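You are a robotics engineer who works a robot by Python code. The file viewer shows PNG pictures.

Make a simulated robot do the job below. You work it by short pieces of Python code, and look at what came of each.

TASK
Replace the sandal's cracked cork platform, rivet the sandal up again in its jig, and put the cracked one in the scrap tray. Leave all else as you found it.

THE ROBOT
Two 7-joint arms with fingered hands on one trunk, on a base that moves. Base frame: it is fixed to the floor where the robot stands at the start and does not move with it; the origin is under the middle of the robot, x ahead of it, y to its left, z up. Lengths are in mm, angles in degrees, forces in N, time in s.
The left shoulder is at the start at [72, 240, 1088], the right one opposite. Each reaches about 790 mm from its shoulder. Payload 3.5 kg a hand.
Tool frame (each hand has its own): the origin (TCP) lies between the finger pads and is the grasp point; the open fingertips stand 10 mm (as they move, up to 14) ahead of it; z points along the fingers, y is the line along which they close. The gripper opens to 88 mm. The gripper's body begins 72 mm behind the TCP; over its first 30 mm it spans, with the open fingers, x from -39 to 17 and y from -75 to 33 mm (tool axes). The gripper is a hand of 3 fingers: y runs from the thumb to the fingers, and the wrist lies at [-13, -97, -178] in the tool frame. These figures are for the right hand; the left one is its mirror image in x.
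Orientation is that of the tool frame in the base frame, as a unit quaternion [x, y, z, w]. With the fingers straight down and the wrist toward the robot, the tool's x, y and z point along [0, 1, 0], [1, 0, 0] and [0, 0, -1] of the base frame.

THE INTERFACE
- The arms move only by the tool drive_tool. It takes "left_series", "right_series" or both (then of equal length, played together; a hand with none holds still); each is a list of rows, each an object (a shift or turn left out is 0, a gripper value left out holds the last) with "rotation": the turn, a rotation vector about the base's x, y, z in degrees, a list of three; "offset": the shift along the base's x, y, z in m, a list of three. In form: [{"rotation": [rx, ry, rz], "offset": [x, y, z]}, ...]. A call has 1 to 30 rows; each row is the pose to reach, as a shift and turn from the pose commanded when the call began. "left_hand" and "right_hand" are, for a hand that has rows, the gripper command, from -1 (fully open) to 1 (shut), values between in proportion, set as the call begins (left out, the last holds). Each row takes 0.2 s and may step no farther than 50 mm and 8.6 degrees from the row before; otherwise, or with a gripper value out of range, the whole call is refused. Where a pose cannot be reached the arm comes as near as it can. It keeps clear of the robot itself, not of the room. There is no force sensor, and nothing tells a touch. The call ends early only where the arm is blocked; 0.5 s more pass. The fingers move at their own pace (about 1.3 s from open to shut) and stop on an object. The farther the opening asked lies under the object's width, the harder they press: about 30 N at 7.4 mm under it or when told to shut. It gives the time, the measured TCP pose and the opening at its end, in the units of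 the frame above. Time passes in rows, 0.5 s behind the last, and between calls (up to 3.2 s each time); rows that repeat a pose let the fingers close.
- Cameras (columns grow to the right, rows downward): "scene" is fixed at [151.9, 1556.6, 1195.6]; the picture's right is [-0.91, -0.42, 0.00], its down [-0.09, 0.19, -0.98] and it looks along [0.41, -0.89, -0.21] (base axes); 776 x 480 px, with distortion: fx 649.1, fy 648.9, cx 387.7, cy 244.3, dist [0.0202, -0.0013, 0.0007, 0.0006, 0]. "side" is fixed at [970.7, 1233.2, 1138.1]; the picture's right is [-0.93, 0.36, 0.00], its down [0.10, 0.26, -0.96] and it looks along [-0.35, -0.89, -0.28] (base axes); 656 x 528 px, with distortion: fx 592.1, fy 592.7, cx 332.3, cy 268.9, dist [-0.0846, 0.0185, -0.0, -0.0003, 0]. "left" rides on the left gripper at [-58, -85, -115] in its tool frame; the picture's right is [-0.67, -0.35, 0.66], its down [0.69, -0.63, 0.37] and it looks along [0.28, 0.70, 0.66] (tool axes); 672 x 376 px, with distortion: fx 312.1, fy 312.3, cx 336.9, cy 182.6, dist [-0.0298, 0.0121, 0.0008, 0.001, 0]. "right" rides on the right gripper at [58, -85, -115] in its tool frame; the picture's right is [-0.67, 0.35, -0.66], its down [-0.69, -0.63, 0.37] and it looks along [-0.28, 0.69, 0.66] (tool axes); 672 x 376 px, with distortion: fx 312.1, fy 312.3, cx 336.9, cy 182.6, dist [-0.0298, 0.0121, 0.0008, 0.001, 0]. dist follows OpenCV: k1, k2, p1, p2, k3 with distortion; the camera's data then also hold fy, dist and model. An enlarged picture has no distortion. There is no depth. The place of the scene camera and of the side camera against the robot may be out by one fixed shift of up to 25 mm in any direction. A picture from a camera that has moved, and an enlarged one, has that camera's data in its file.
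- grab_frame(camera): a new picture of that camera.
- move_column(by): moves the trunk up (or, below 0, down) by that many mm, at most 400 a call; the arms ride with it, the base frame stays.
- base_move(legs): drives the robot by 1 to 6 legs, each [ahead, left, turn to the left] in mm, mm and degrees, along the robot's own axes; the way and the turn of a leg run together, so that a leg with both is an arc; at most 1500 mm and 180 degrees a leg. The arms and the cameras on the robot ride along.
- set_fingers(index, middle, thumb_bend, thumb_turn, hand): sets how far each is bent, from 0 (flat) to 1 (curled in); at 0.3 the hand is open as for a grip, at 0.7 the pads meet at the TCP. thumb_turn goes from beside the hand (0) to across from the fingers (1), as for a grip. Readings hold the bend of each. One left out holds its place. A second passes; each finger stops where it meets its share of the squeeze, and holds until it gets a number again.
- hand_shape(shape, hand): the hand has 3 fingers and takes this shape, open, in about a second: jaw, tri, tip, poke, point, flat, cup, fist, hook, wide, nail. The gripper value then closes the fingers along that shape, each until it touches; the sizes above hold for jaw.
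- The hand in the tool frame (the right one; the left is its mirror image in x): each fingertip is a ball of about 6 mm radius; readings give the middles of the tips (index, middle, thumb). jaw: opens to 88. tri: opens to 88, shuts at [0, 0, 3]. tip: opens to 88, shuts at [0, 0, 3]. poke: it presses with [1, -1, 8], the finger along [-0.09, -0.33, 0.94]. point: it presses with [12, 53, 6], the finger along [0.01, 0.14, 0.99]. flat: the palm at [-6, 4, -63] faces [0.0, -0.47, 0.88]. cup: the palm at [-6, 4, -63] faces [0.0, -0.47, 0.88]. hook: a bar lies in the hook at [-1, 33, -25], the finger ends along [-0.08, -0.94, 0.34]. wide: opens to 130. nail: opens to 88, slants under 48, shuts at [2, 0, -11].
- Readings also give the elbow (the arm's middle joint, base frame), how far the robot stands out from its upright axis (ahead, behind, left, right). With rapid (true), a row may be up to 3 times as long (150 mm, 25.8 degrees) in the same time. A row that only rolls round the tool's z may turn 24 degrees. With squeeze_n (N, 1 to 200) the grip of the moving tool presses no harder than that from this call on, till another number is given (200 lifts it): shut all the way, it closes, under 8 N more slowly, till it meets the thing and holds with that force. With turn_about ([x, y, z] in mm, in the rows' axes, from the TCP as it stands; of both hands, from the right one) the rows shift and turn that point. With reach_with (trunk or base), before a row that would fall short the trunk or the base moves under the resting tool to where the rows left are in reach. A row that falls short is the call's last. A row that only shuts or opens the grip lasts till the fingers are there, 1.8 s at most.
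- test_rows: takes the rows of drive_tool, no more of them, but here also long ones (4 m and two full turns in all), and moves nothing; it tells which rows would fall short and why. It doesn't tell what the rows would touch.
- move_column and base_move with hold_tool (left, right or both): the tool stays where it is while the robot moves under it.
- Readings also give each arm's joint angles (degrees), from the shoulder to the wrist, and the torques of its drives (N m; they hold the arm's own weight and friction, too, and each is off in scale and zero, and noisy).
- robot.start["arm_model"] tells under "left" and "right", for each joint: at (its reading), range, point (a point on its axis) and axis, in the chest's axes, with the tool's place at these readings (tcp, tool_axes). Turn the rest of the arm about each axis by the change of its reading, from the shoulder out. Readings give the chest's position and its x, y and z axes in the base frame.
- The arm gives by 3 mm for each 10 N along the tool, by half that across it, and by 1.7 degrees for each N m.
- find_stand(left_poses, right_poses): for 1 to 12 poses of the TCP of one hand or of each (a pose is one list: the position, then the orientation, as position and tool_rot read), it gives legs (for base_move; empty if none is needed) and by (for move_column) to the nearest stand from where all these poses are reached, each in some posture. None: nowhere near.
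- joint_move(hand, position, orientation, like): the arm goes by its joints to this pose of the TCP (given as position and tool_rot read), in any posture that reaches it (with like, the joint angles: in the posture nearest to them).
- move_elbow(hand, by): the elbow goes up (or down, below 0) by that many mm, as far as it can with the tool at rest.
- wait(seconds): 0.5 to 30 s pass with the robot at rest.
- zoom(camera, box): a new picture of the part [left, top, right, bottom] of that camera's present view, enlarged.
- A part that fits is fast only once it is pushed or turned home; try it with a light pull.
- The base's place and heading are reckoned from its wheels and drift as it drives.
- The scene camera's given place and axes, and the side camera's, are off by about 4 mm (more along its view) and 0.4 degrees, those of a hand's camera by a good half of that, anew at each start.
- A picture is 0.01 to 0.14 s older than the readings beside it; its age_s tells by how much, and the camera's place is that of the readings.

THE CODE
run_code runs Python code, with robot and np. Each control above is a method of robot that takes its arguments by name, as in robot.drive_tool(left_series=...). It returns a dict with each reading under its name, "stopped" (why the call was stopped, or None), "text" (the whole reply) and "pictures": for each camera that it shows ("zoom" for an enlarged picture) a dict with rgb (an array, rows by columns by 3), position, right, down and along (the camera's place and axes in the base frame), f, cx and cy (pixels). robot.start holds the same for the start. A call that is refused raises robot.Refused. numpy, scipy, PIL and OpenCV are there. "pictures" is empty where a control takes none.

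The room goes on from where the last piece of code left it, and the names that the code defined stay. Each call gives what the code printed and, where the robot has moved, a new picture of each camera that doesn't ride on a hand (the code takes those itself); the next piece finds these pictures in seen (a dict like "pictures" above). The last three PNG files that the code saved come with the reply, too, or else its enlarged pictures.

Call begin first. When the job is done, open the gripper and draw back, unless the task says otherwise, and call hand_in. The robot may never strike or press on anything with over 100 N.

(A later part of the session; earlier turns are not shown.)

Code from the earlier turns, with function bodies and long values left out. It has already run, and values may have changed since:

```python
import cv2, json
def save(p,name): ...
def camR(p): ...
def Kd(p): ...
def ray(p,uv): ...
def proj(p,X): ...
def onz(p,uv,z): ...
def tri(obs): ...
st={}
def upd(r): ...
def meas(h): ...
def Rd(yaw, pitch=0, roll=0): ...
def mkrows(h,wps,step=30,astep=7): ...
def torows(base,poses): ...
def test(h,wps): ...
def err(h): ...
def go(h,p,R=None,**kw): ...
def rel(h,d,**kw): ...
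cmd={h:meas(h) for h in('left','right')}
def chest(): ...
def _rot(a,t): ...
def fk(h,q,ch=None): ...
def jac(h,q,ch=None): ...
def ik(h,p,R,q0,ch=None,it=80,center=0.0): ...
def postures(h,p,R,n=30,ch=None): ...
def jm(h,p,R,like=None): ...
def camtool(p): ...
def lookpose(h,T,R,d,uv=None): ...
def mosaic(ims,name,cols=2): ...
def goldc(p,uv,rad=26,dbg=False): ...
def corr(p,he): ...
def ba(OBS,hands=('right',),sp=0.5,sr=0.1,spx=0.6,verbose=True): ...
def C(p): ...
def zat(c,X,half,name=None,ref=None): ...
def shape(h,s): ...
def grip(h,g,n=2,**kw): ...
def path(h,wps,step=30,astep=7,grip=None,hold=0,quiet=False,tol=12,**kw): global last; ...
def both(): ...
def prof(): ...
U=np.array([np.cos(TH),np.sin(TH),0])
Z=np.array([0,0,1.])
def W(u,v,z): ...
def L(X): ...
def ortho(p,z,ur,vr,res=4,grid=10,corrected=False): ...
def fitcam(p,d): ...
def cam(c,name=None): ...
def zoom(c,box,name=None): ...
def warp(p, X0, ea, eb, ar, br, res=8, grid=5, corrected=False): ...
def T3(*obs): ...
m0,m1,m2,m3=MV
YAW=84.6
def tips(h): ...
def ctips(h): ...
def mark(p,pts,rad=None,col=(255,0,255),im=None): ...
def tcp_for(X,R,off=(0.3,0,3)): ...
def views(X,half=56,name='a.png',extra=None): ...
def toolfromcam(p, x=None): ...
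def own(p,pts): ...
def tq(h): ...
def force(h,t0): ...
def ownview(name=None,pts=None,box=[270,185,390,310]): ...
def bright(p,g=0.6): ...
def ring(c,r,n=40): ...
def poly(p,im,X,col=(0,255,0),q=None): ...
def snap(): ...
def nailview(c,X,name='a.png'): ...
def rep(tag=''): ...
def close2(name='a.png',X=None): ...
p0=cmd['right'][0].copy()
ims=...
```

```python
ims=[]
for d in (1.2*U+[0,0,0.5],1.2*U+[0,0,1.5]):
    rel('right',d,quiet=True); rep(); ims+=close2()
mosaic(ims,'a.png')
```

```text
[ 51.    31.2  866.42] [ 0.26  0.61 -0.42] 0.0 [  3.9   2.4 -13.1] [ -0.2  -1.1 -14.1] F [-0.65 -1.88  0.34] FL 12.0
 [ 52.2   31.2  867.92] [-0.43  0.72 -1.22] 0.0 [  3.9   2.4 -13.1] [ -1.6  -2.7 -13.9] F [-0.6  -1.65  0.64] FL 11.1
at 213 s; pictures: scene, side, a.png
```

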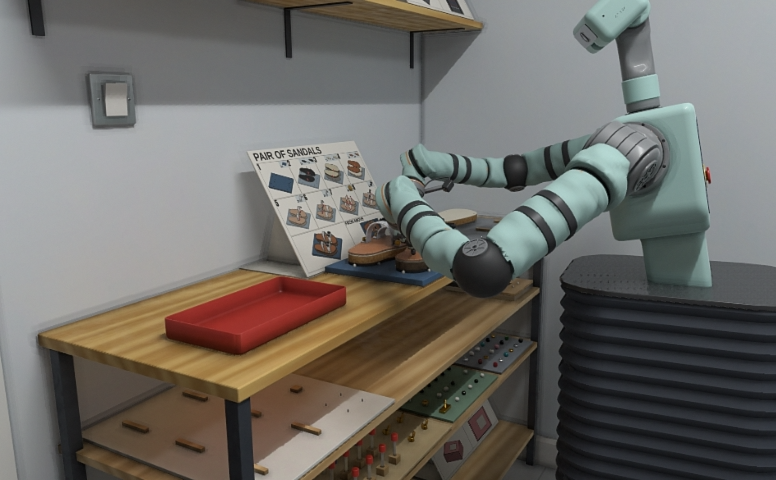

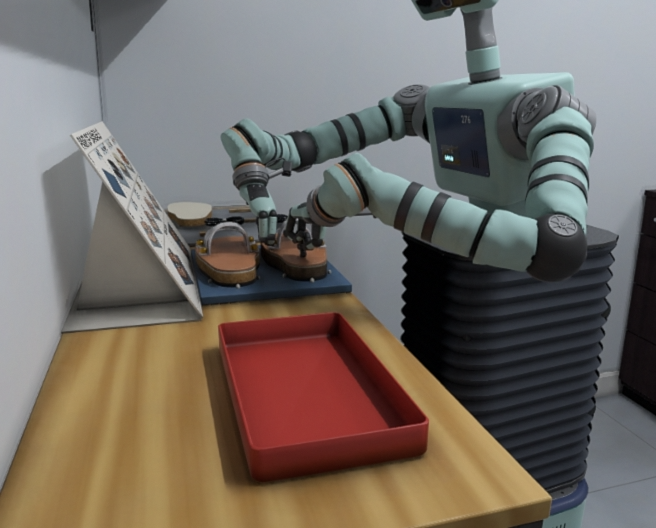

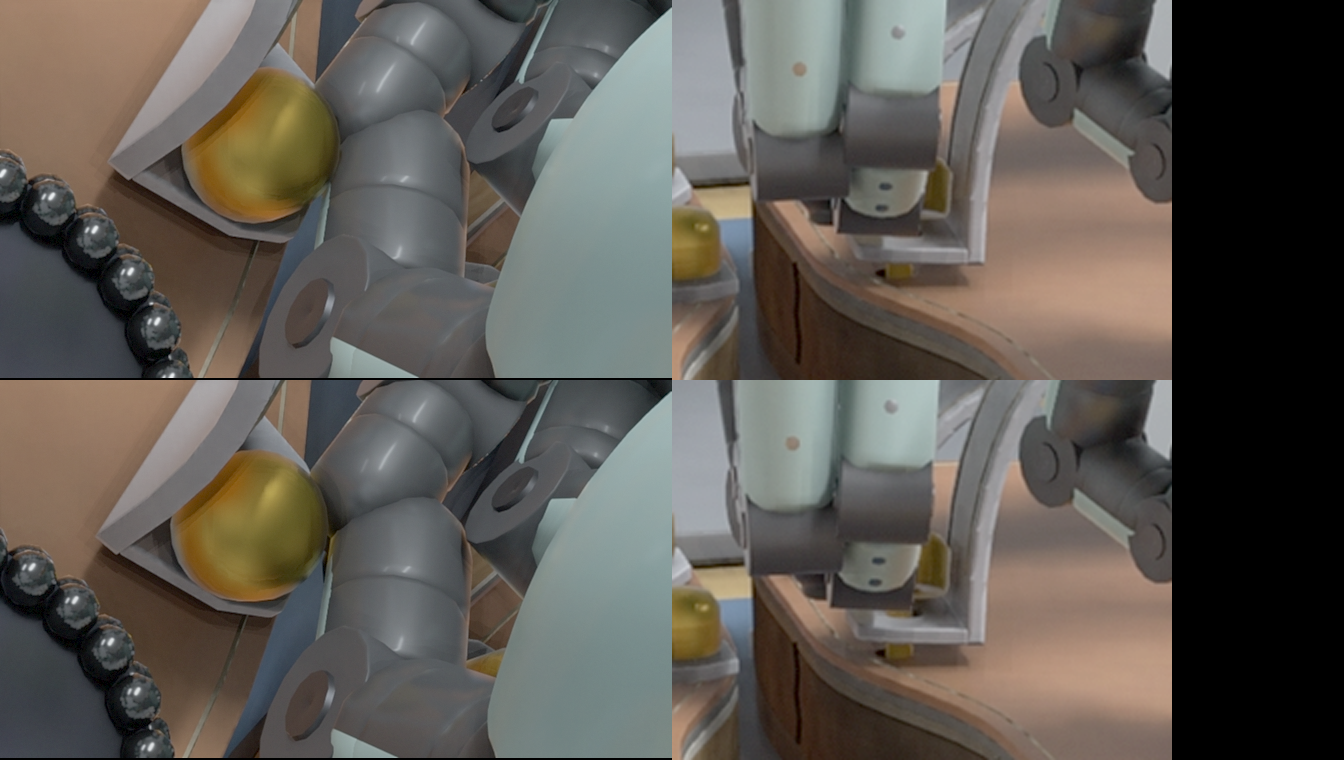

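```python
path('right',[(cmd['right'][0]+3*U+[0,0,3],None),(cmd['right'][0]+4*U+[0,0,30],None),(cmd['right'][0]+[0,0,80],None)],step=8,quiet=True); rep()
s=zat('side',W(44,30,878),55); a=zat('right',W(42,30,875),56)
mosaic([bright(a),cv2.resize(bright(s)[170:360,220:470],None,fx=2.6,fy=2.6,interpolation=cv2.INTER_CUBIC)],'a.png')
grip('right',-0.5,n=5,squeeze_n=200)
```

```text
[ 52.2   31.2  947.92] [ 0.87 -0.08  0.88] 11.9 [  1.6  12.7 -10.1] [  1.7 -13.  -11.2] F [-1.29  0.19 -0.24] FL 11.0
right grip -0.5 w 65.9 [[0.1, 38.9, 0.2], [-7.4, -2.6, -40.3], [-0.2, -39.8, -0.7]] [0.41, 0.93, 0.38, 1.0]
at 220 s; pictures: scene, side, a.png
```

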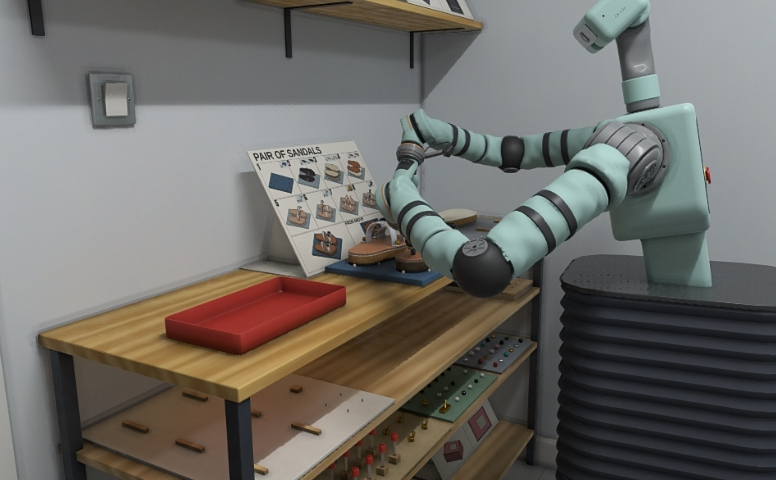

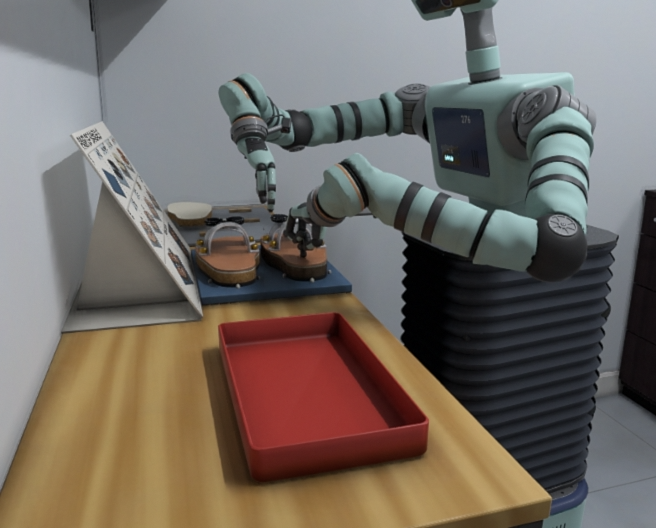

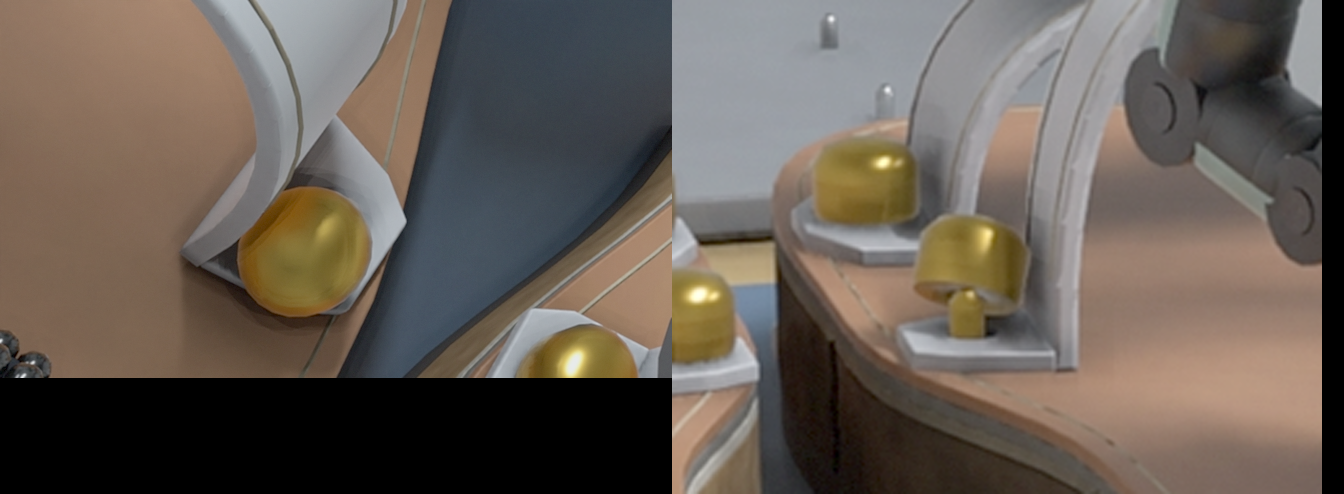

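```python
shape('right','tip')
for g in (0.4,0.5,0.6,0.7,0.8,0.4): grip('right',g,n=4,squeeze_n=10)
```

```text
tip [[-0.7, 49.6, 1.8], [-7.4, -2.6, -40.3], [0.1, -49.5, 2.2]] 82.8 [0.3, 0.93, 0.34, 0.98]
right grip 0.4 w 26.2 [[0.0, 19.1, 3.0], [-6.1, -2.8, -38.8], [-0.4, -19.8, 3.1]] [0.57, 0.93, 0.58, 1.0]
right grip 0.5 w 22.0 [[-0.7, 17.0, 3.4], [-7.2, -3.5, -39.3], [0.4, -18.0, 2.1]] [0.59, 0.93, 0.59, 1.0]
right grip 0.6 w 16.7 [[-0.4, 15.2, 3.9], [-8.4, -4.0, -40.2], [0.5, -15.7, 2.3]] [0.61, 0.93, 0.63, 1.0]
right grip 0.7 w 12.1 [[0.5, 12.9, 4.6], [-8.4, -4.0, -40.2], [0.4, -13.1, 3.8]] [0.63, 0.93, 0.64, 1.0]
right grip 0.8 w 8.6 [[1.1, 10.2, 4.3], [-8.4, -4.0, -40.2], [0.4, -11.1, 1.9]] [0.65, 0.93, 0.65, 1.0]
right grip 0.4 w 26.8 [[0.1, 19.9, 2.7], [-7.9, -3.4, -40.9], [0.4, -20.0, 2.6]] [0.58, 0.93, 0.58, 1.0]
at 230 s; pictures: scene, side
```

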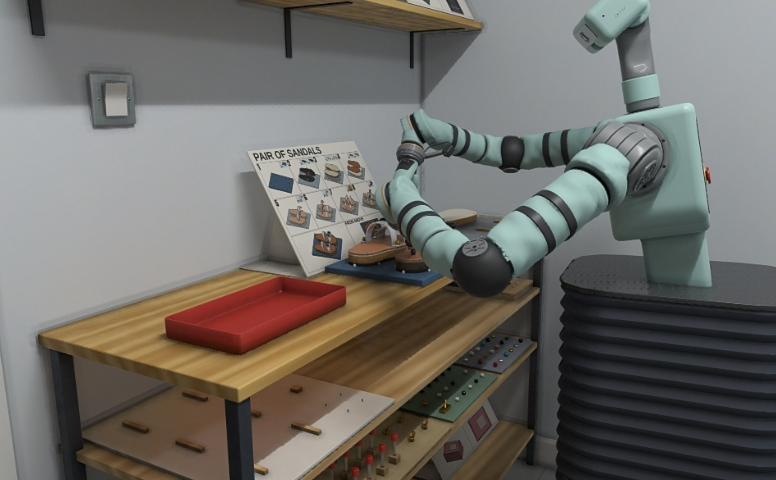

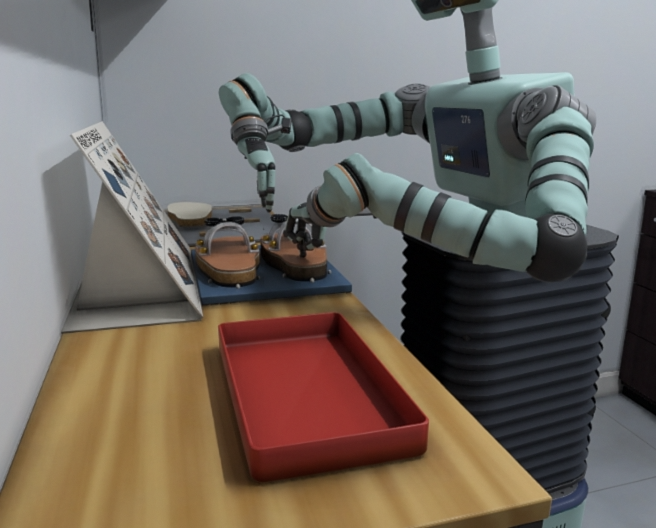

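```python
RC=Rd(YAW,0,4)
path('right',[(tcp_for(W(44.3,28,900),RC),RC)],step=20,quiet=True)
go('right',tcp_for(W(44.3,28,882),RC),RC,step=6,quiet=True); tr0=tq('right')
go('right',tcp_for(W(44.3,28,874),RC),RC,step=3,quiet=True); rep()
def close2(name='a.png',X=None,box=[265,205,377,280]):
    X=W(44,30,878) if X is None else X
    a=zoom('right',box); s=zat('side',X,55)
    o=[bright(a),cv2.resize(bright(s)[170:360,200:470],None,fx=2,fy=2,interpolation=cv2.INTER_CUBIC)]
    mosaic(o,name); return o
ims=close2()
grip('right',0.55,n=3,squeeze_n=4); rep(); ims+=close2()
mosaic(ims,'a.png')
```

```text
[ 44.81  28.   876.97] [-0.57  0.31 -0.77] 26.8 [ 0.1 19.9  2.7] [  0.4 -20.    2.6] F [ 0.28 -0.07  0.56] FL 10.1
right grip 0.55 w 21.2 [[-0.2, 15.4, 3.8], [-6.8, -3.4, -39.5], [-0.1, -17.1, 2.4]] [0.61, 0.93, 0.6, 1.0]
 [ 44.81  28.   876.97] [-0.57  0.31 -0.77] 21.2 [-0.2 15.4  3.8] [ -0.1 -17.1   2.4] F [0.44 0.37 0.16] FL 10.5
at 234 s; pictures: scene, side, a.png
```

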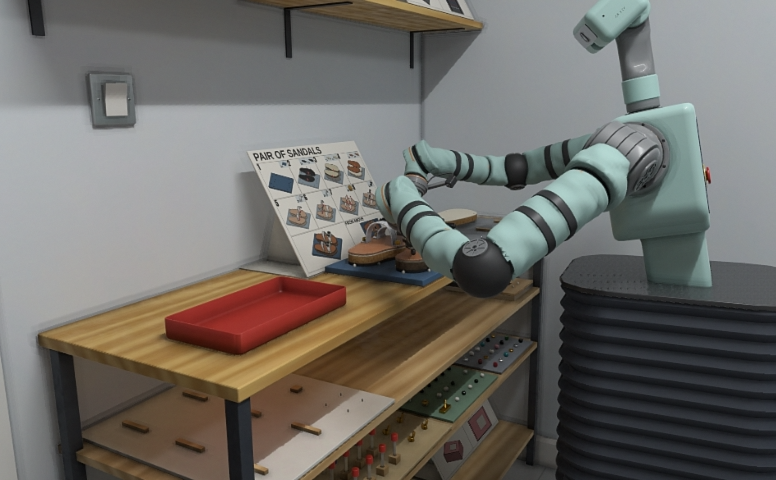

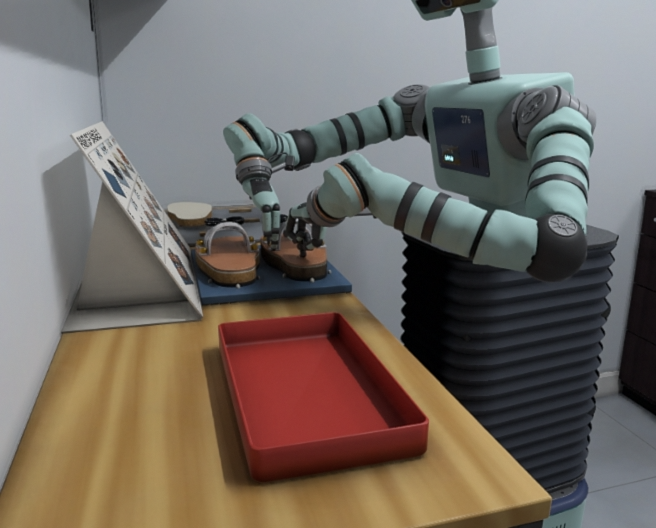

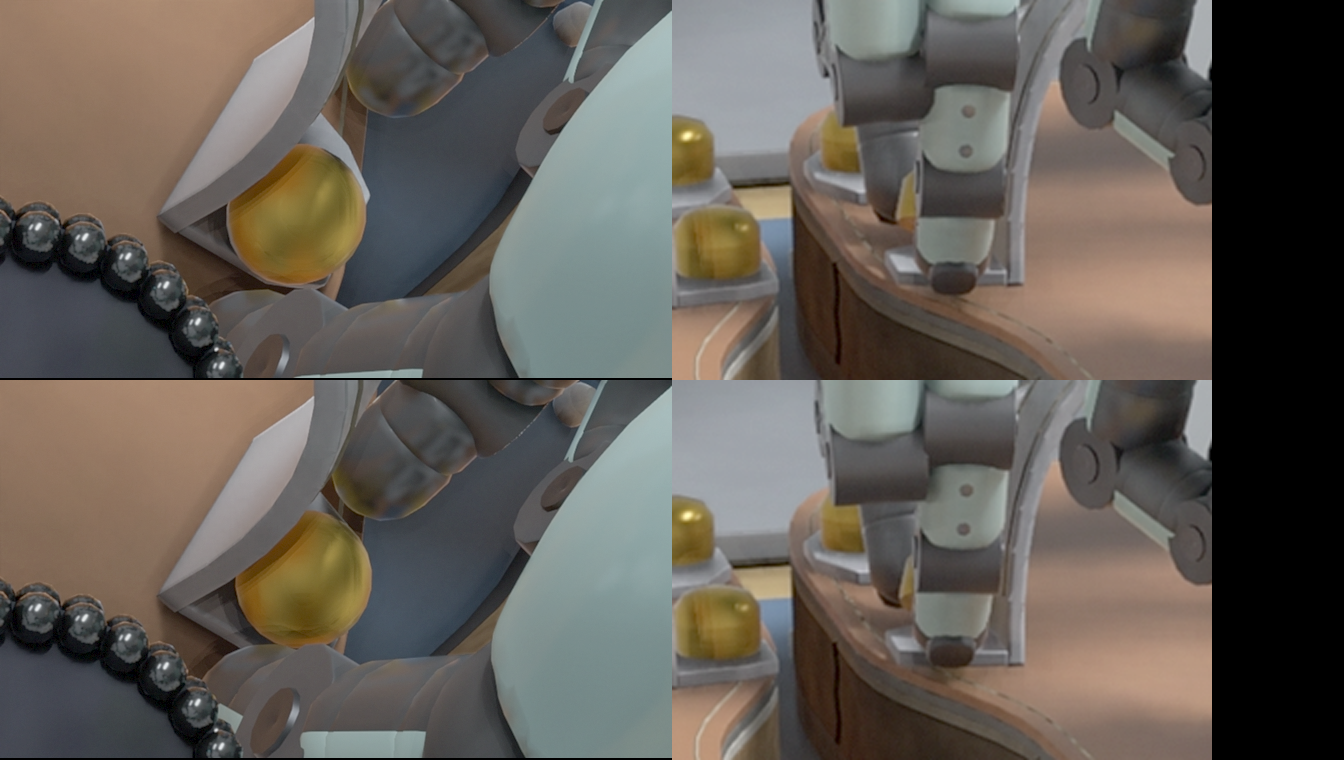

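```python
go('right',tcp_for(W(44.3,30.3,874),RC),RC,step=0.8,quiet=True); rep(); ims=close2()
grip('right',0.68,n=4,squeeze_n=3); rep(); ims+=close2()
mosaic(ims,'a.png')
```

```text
[ 44.81  30.3  876.97] [-0.39 -0.68 -0.67] 21.2 [-0.2 15.4  3.8] [ -0.1 -17.1   2.4] F [-0.14 -0.28  0.09] FL 11.5
right grip 0.68 w 15.6 [[0.5, 13.1, 2.4], [-6.8, -3.0, -40.2], [-0.3, -13.7, 3.5]] [0.63, 0.93, 0.63, 1.0]
 [ 44.81  30.3  876.97] [-0.29 -0.78 -0.67] 15.6 [ 0.5 13.1  2.4] [ -0.3 -13.7   3.5] F [ 0.55  0.77 -0.17] FL 10.9
at 237 s; pictures: scene, side, a.png
```

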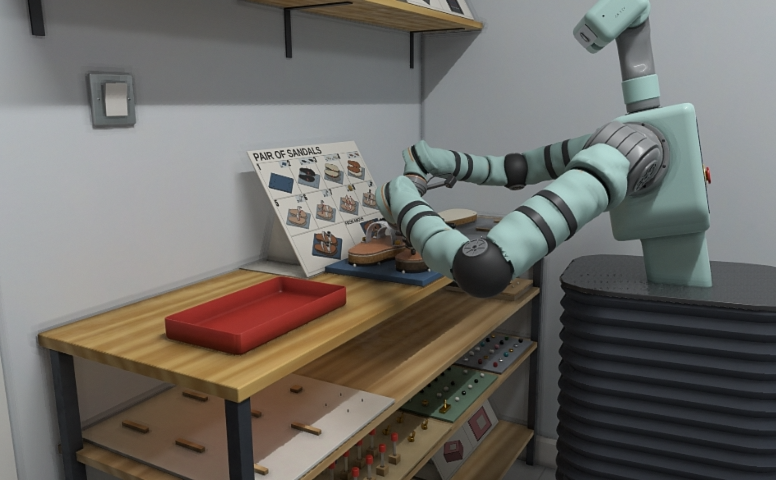

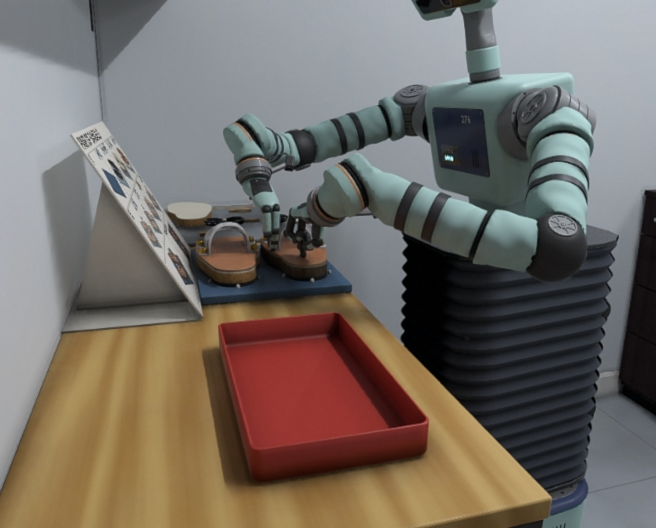

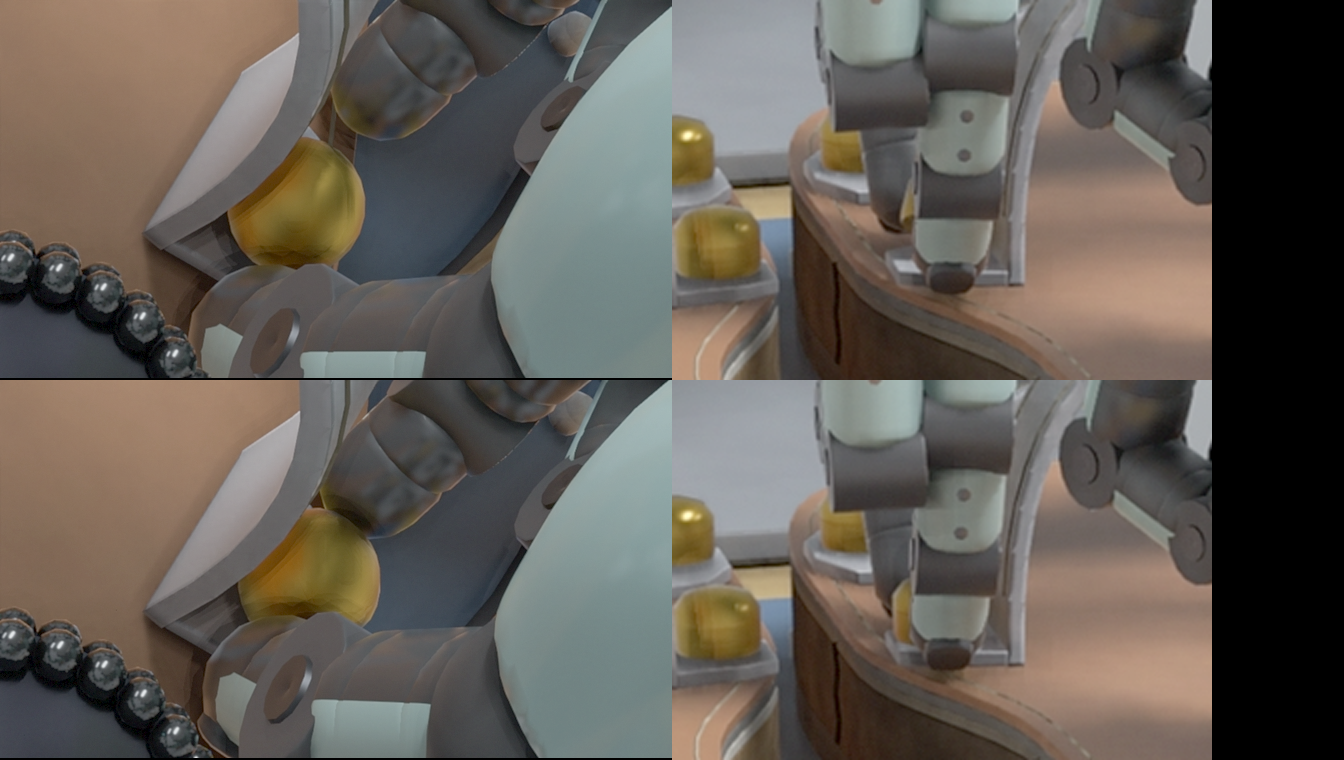

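```python
grip('right',0.5,n=3,squeeze_n=10)
rel('right',(0,0,22),step=8,quiet=True)
s=zat('side',W(44,30,878),55); a=zat('right',W(44,30,873),56)
mosaic([bright(a),bright(warp(s,W(0,30,0),-U,Z,(-65,-20),(858,890),res=14),0.7)],'a.png')
```

```text
right grip 0.5 w 22.5 [[0.2, 17.0, 2.2], [-6.8, -3.0, -40.2], [0.1, -18.8, 1.4]] [0.6, 0.93, 0.59, 1.0]
at 239 s; pictures: scene, side, a.png
```

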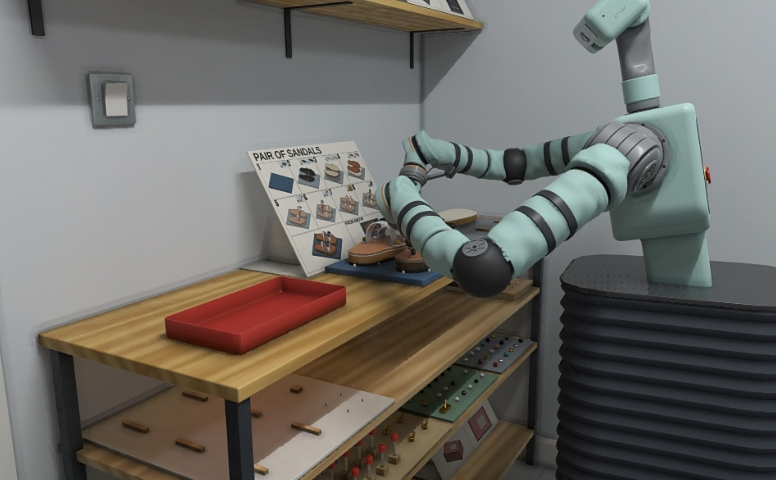

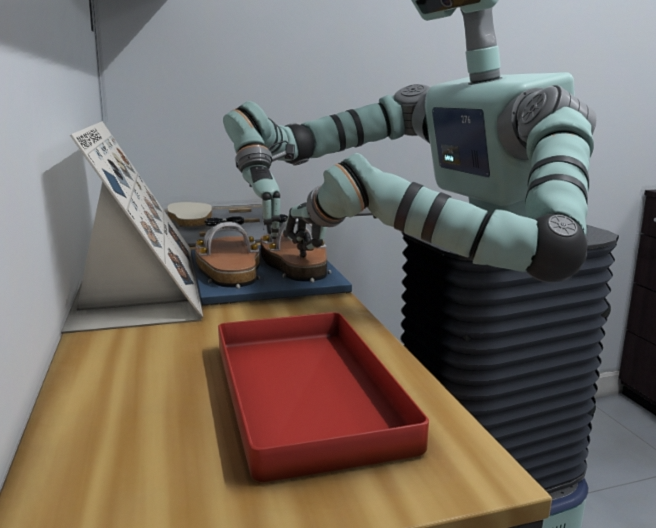

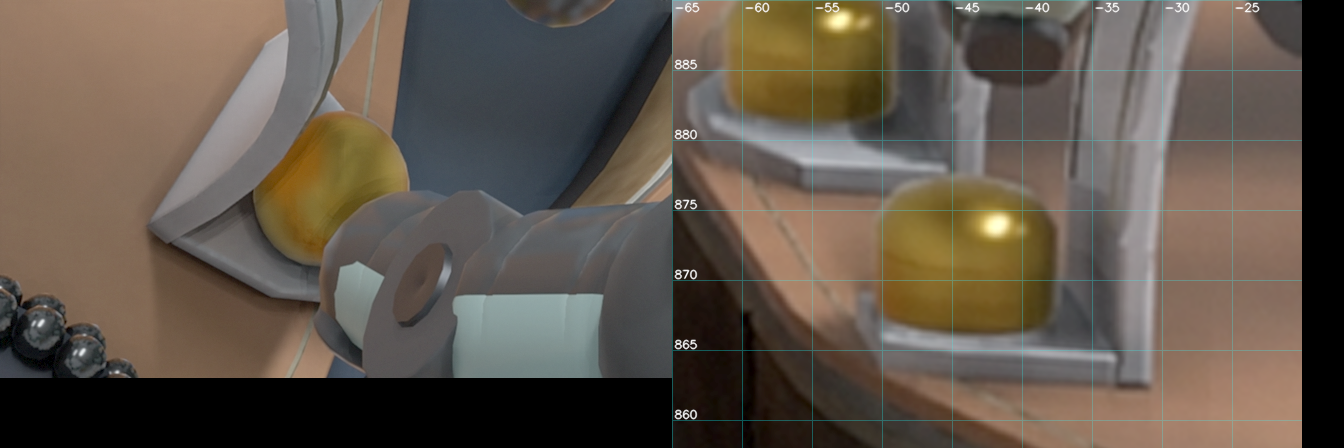

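```python
go('right',tcp_for(W(44.3,30.5,880),RC),RC,step=8,quiet=True); tr0=tq('right')
go('right',tcp_for(W(44.3,30.5,872.5),RC),RC,step=3,quiet=True); rep()
grip('right',0.86,n=4,squeeze_n=6); rep(); ims=close2()
for dz in(2,2,2):
    rel('right',(0,0,dz),step=1,quiet=True); rep()
ims+=close2(); mosaic(ims,'a.png')
```

```text
[ 44.81  30.5  875.47] [-0.41 -0.08 -0.37] 22.7 [ 0.2 17.   2.2] [  0.1 -18.8   1.4] F [ 0.55  0.08 -0.03] FL 10.8
right grip 0.86 w 11.5 [[1.0, 8.8, 2.5], [-6.2, -3.2, -46.8], [0.4, -12.1, 1.7]] [0.67, 0.98, 0.64, 1.0]
 [ 44.81  30.5  875.47] [-0.41 -0.08 -0.07] 11.5 [1.  8.8 2.5] [  0.4 -12.1   1.7] F [0.42 0.3  0.45] FL 9.8
 [ 44.81  30.5  877.47] [-0.41  0.92 -1.07] 11.5 [1.  8.8 2.5] [  0.4 -12.1   1.7] F [-0.07 -0.26 -0.95] FL 11.4
 [ 44.81  30.5  879.47] [ 1.19  1.72 -0.77] 11.4 [1.  8.8 2.5] [  0.4 -12.1   1.7] F [-1.27 -2.72  0.34] FL 10.7
 [ 44.81  30.5  881.47] [ 0.39  0.22 -0.97] 11.4 [1.  8.8 2.5] [  0.4 -12.1   1.7] F [-1.06 -2.28  0.  ] FL 11.3
at 245 s; pictures: scene, side, a.png
```

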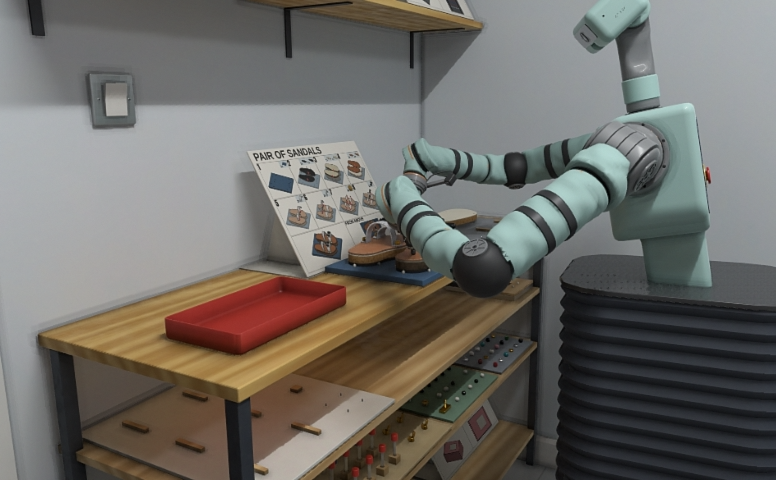

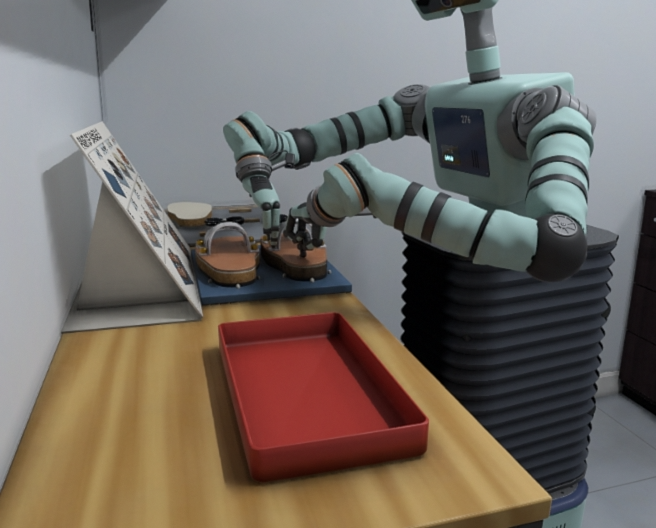

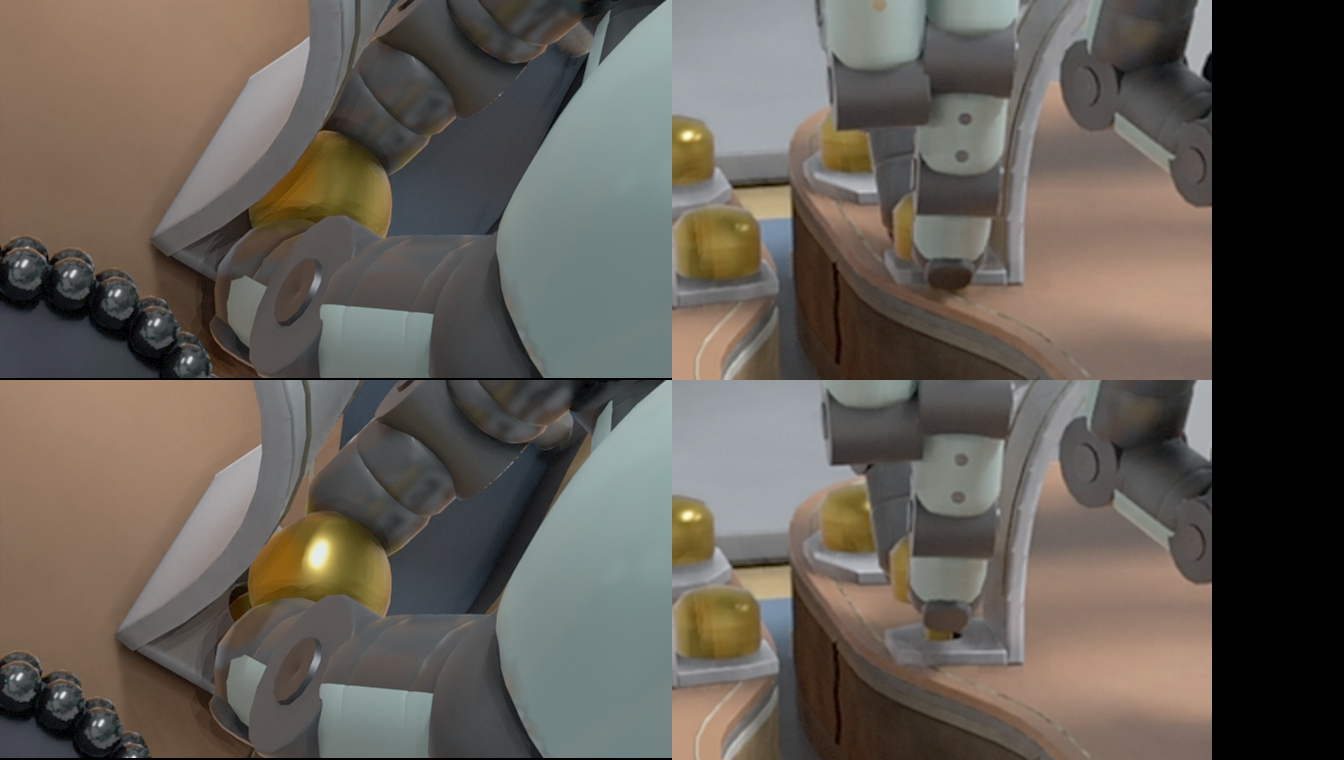

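```python
path('right',[(cmd['right'][0]+[0,0,12],None),(cmd['right'][0]+3*U+[0,0,30],None),(W(48,30,945),None)],step=12,quiet=True)
CAPOFF=np.array([0.8,0.5,9.0])
path('right',[(W(56,-120,945),None),(W(56.8,-252.5,900),None),(W(56.8,-252.5,858),None)],step=20,hold=1)
a=zoom('right',[225,195,385,300]); print(st['right_joint angles'],st['right_gripper_width'])
im=mark(a,[W(56,-253,832),W(56,-253,826.5)],None,im=bright(a))
mosaic([im,bright(zat('scene',W(56,-253,845),65))],'a.png')
```

```text
right at [692.8 -27.4 859. ] err [-0.91  0.59  1.  ] [-0.29  0.03  0.25] w 11.6
[56.7, 60.9, -36.5, 89.7, 131.3, -92.3, -24.4] 11.6
at 252 s; pictures: scene, side, a.png
```

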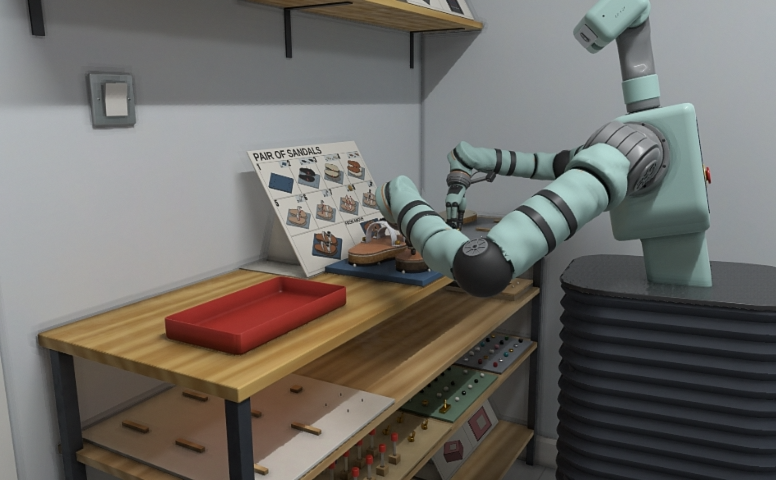

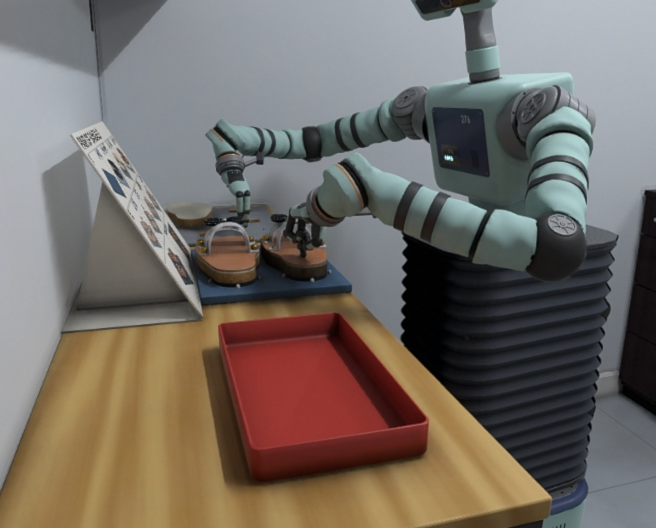

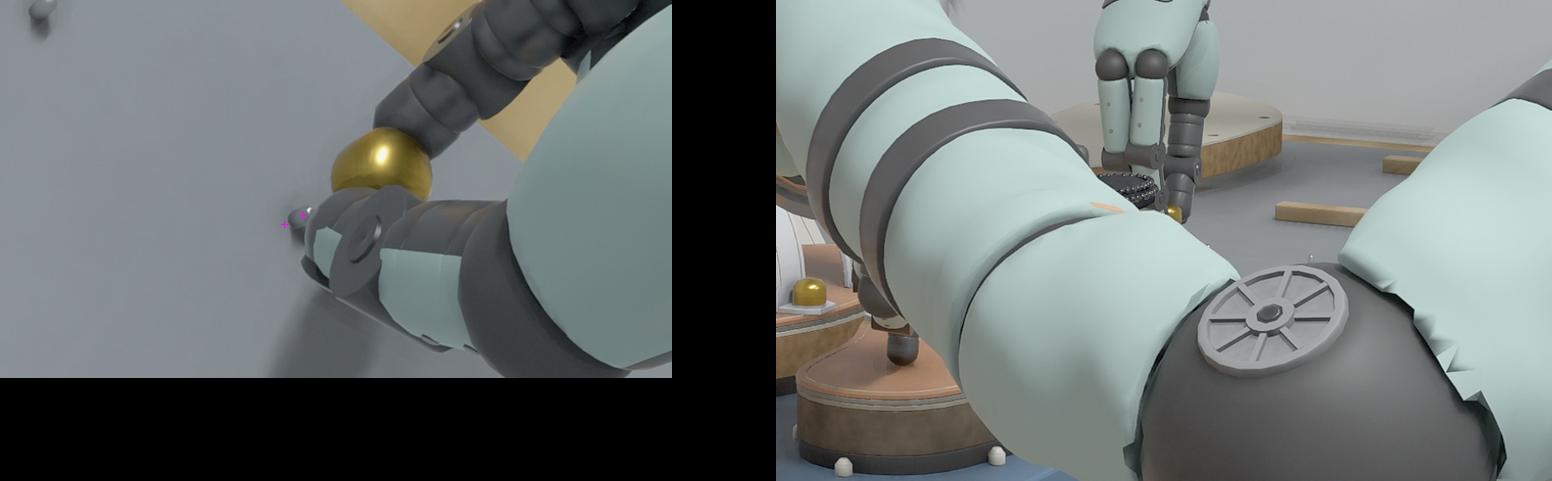

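```python
print(proj(C(a),[W(56,-253,832),W(56,-253,826.5),W(6,-253,832),W(6,-253,826.5)]))
go('right',W(80,-262,875),None,hold=1); p1=zoom('right',[130,150,350,330])
go('right',W(85,-285,865),Rd(YAW,25,4),hold=1); p2=zoom('right',[130,100,370,300])
out=[]
for p in(p1,p2):
    out.append(mark(p,[W(u,v,z) for u in(6,56) for v in(-253,-303) for z in(826.5,832)],im=bright(p)))
mosaic([cv2.resize(o,None,fx=1.6,fy=1.6,interpolation=cv2.INTER_CUBIC) for o in out],'a.png',cols=1)
```

```text
[[302.51 214.83]
 [284.33 223.8 ]
 [ 39.19   1.64]
 [ 25.79  16.21]]
right at [715.3 -40.5 875.3] err [-0.61 -0.86  0.3 ] [-0.17  0.14  0.24] w 11.4
right at [719.9 -61.9 864.6] err [ 1.17  1.1  -0.4 ] [ 0.04 -0.04 -0.05] w 11.5
at 254 s; pictures: scene, side, a.png
```

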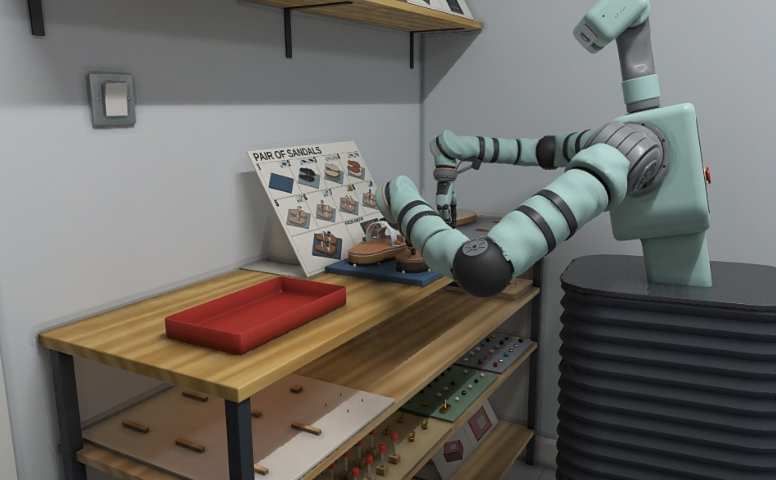

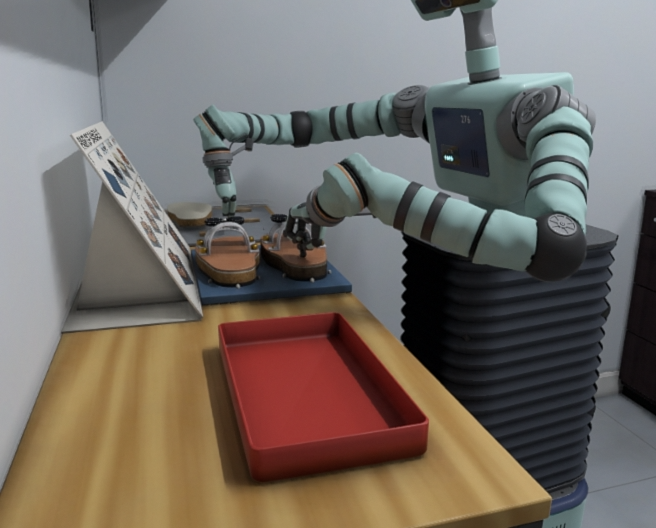

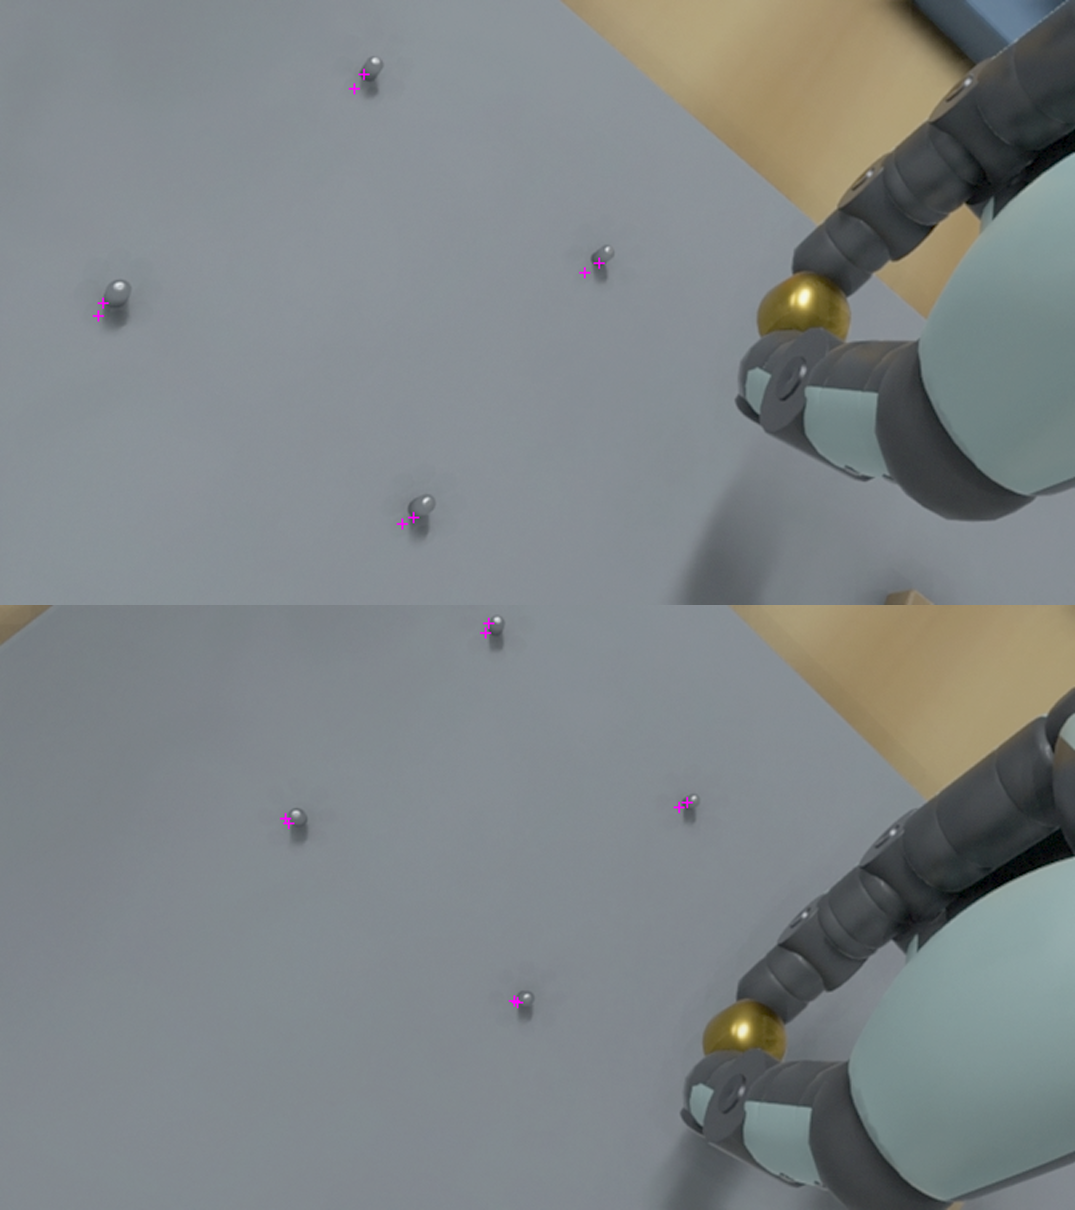

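```python
k=1/1.6
pinobs={(6,-253):[(p1,(372*k,68*k)),(p2,(496*k,(625-605)*k)),(a,(42,10)),(m0,(292,56))],
(56,-253):[(p1,(603*k,255*k)),(p2,(690*k,(801-605)*k)),(m0,(372,73))],
(6,-303):[(p1,(118*k,293*k)),(p2,(297*k,(817-605)*k)),(m0,(295,132))],
(56,-303):[(p1,(422*k,505*k)),(p2,(525*k,(999-605)*k)),(m0,(377,143))]}
for kk,o in pinobs.items(): print(kk,T3(*o),[L(onz(C(p),np.array(uv)-.5,829.5))[:2] for p,uv in o])
```

```text
(6, -253) (array([   6.54, -251.76,  830.68]), array([1.27, 0.22, 1.14, 0.21])) [array([   5.79, -249.73]), array([   6.57, -251.35]), array([   6.98, -252.29]), array([   6.55, -251.16])]
(56, -253) (array([  56.01, -251.81,  831.47]), array([0.73, 0.33, 0.51])) [array([  56.26, -249.84]), array([  56.47, -251.39]), array([  56.49, -251.13])]
(6, -303) (array([   6.33, -301.14,  829.65]), array([0.93, 0.47, 0.51])) [array([   5.88, -300.23]), array([   6.64, -301.47]), array([   6.4 , -301.63])]
(56, -303) (array([  56.64, -301.14,  828.9 ]), array([1.03, 0.55, 0.54])) [array([  56.27, -300.29]), array([  56.85, -301.64]), array([  56.37, -302.01])]
at 254 s; pictures: none, as the robot has not moved
```

```python
PIN={'C':(56.4,-251.2),'A':(6.4,-251.2),'D':(56.4,-301.2),'B':(6.4,-301.2)}
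go('right',W(57.2,-250.7,865),RC,quiet=True)
go('right',W(57.2,-250.7,845),RC,step=10,hold=1,quiet=True); tr0=tq('right'); rep()
ims=[bright(zoom('right',[265,205,377,280]))]
for z in(841,839,837.5,836.3):
    go('right',W(57.2,-250.7,z),RC,step=2,quiet=True); rep()
    if z in(839,836.3): ims.append(bright(zoom('right',[265,205,377,280])))
mosaic(ims,'a.png')
```

```text
[  57.2 -250.7  845. ] [-0.38  0.14 -1.2 ] 11.5 [1.  8.8 2.5] [  0.5 -10.2   2.2] F [-0. -0. -0.] FL 10.9
 [  57.2 -250.7  841. ] [-0.08  0.14  1.  ] 11.5 [1.  8.8 2.5] [  0.5 -10.2   2.2] F [ 0.78  0.71 -0.32] FL 11.0
 [  57.2 -250.7  839. ] [0.42 0.04 0.5 ] 11.5 [1.  8.8 2.5] [  0.5 -10.2   2.2] F [0.47 0.35 0.28] FL 10.5
 [  57.2 -250.7  837.5] [ 1.12 -0.06  1.1 ] 11.5 [1.  8.8 2.5] [  0.2 -11.6   1.9] F [-0.17  0.14  0.51] FL 10.6
 [  57.2 -250.7  836.3] [ 0.82 -0.36  1.1 ] 11.6 [1.  8.8 2.5] [  0.2 -11.6   1.9] F [-0.07 -0.22  2.68] FL 10.7
at 259 s; pictures: scene, side, a.png
```

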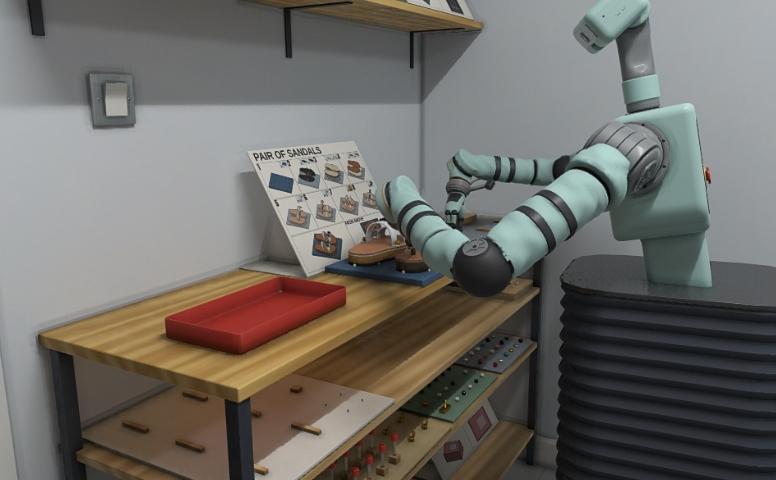

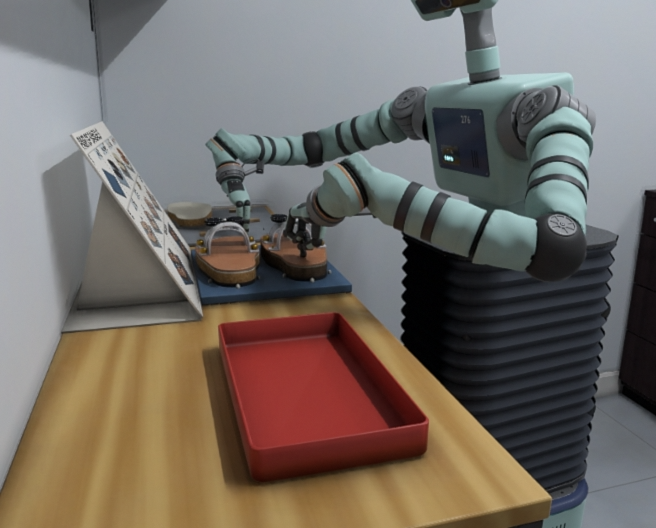

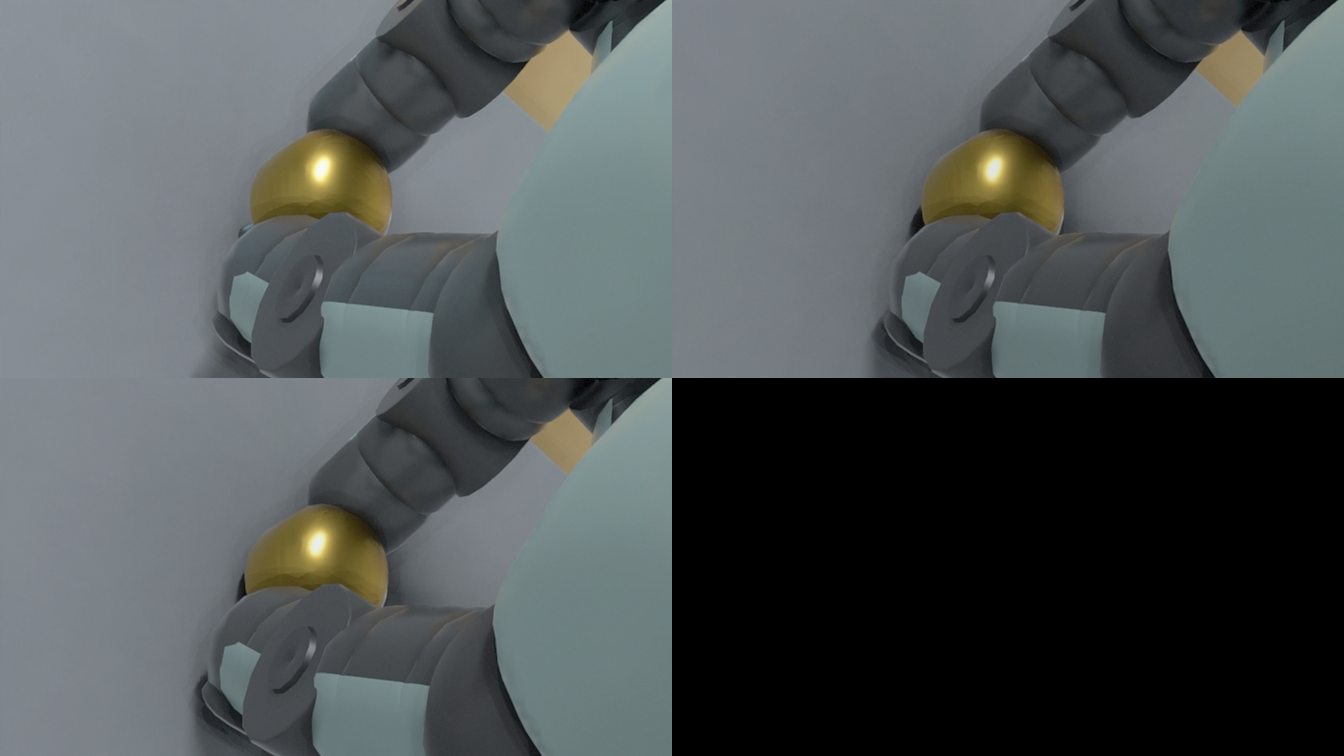

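```python
grip('right',0.5,n=3,squeeze_n=10)
rel('right',(0,0,25),step=8,quiet=True)
rel('right',20*U+[0,0,10],quiet=True)
a=zat('right',W(56.4,-251.2,832),56); im=bright(a)
for z in(826.7,833): poly(a,im,ring(W(56.4,-251.2,z),6.25))
mosaic([im,bright(zat('side',W(56,-251,835),55))],'a.png')
```

```text
right grip 0.5 w 22.8 [[0.3, 15.0, 2.5], [-7.5, -3.0, -49.3], [1.7, -15.8, 1.4]] [0.62, 1.0, 0.6, 1.0]
at 263 s; pictures: scene, side, a.png
```

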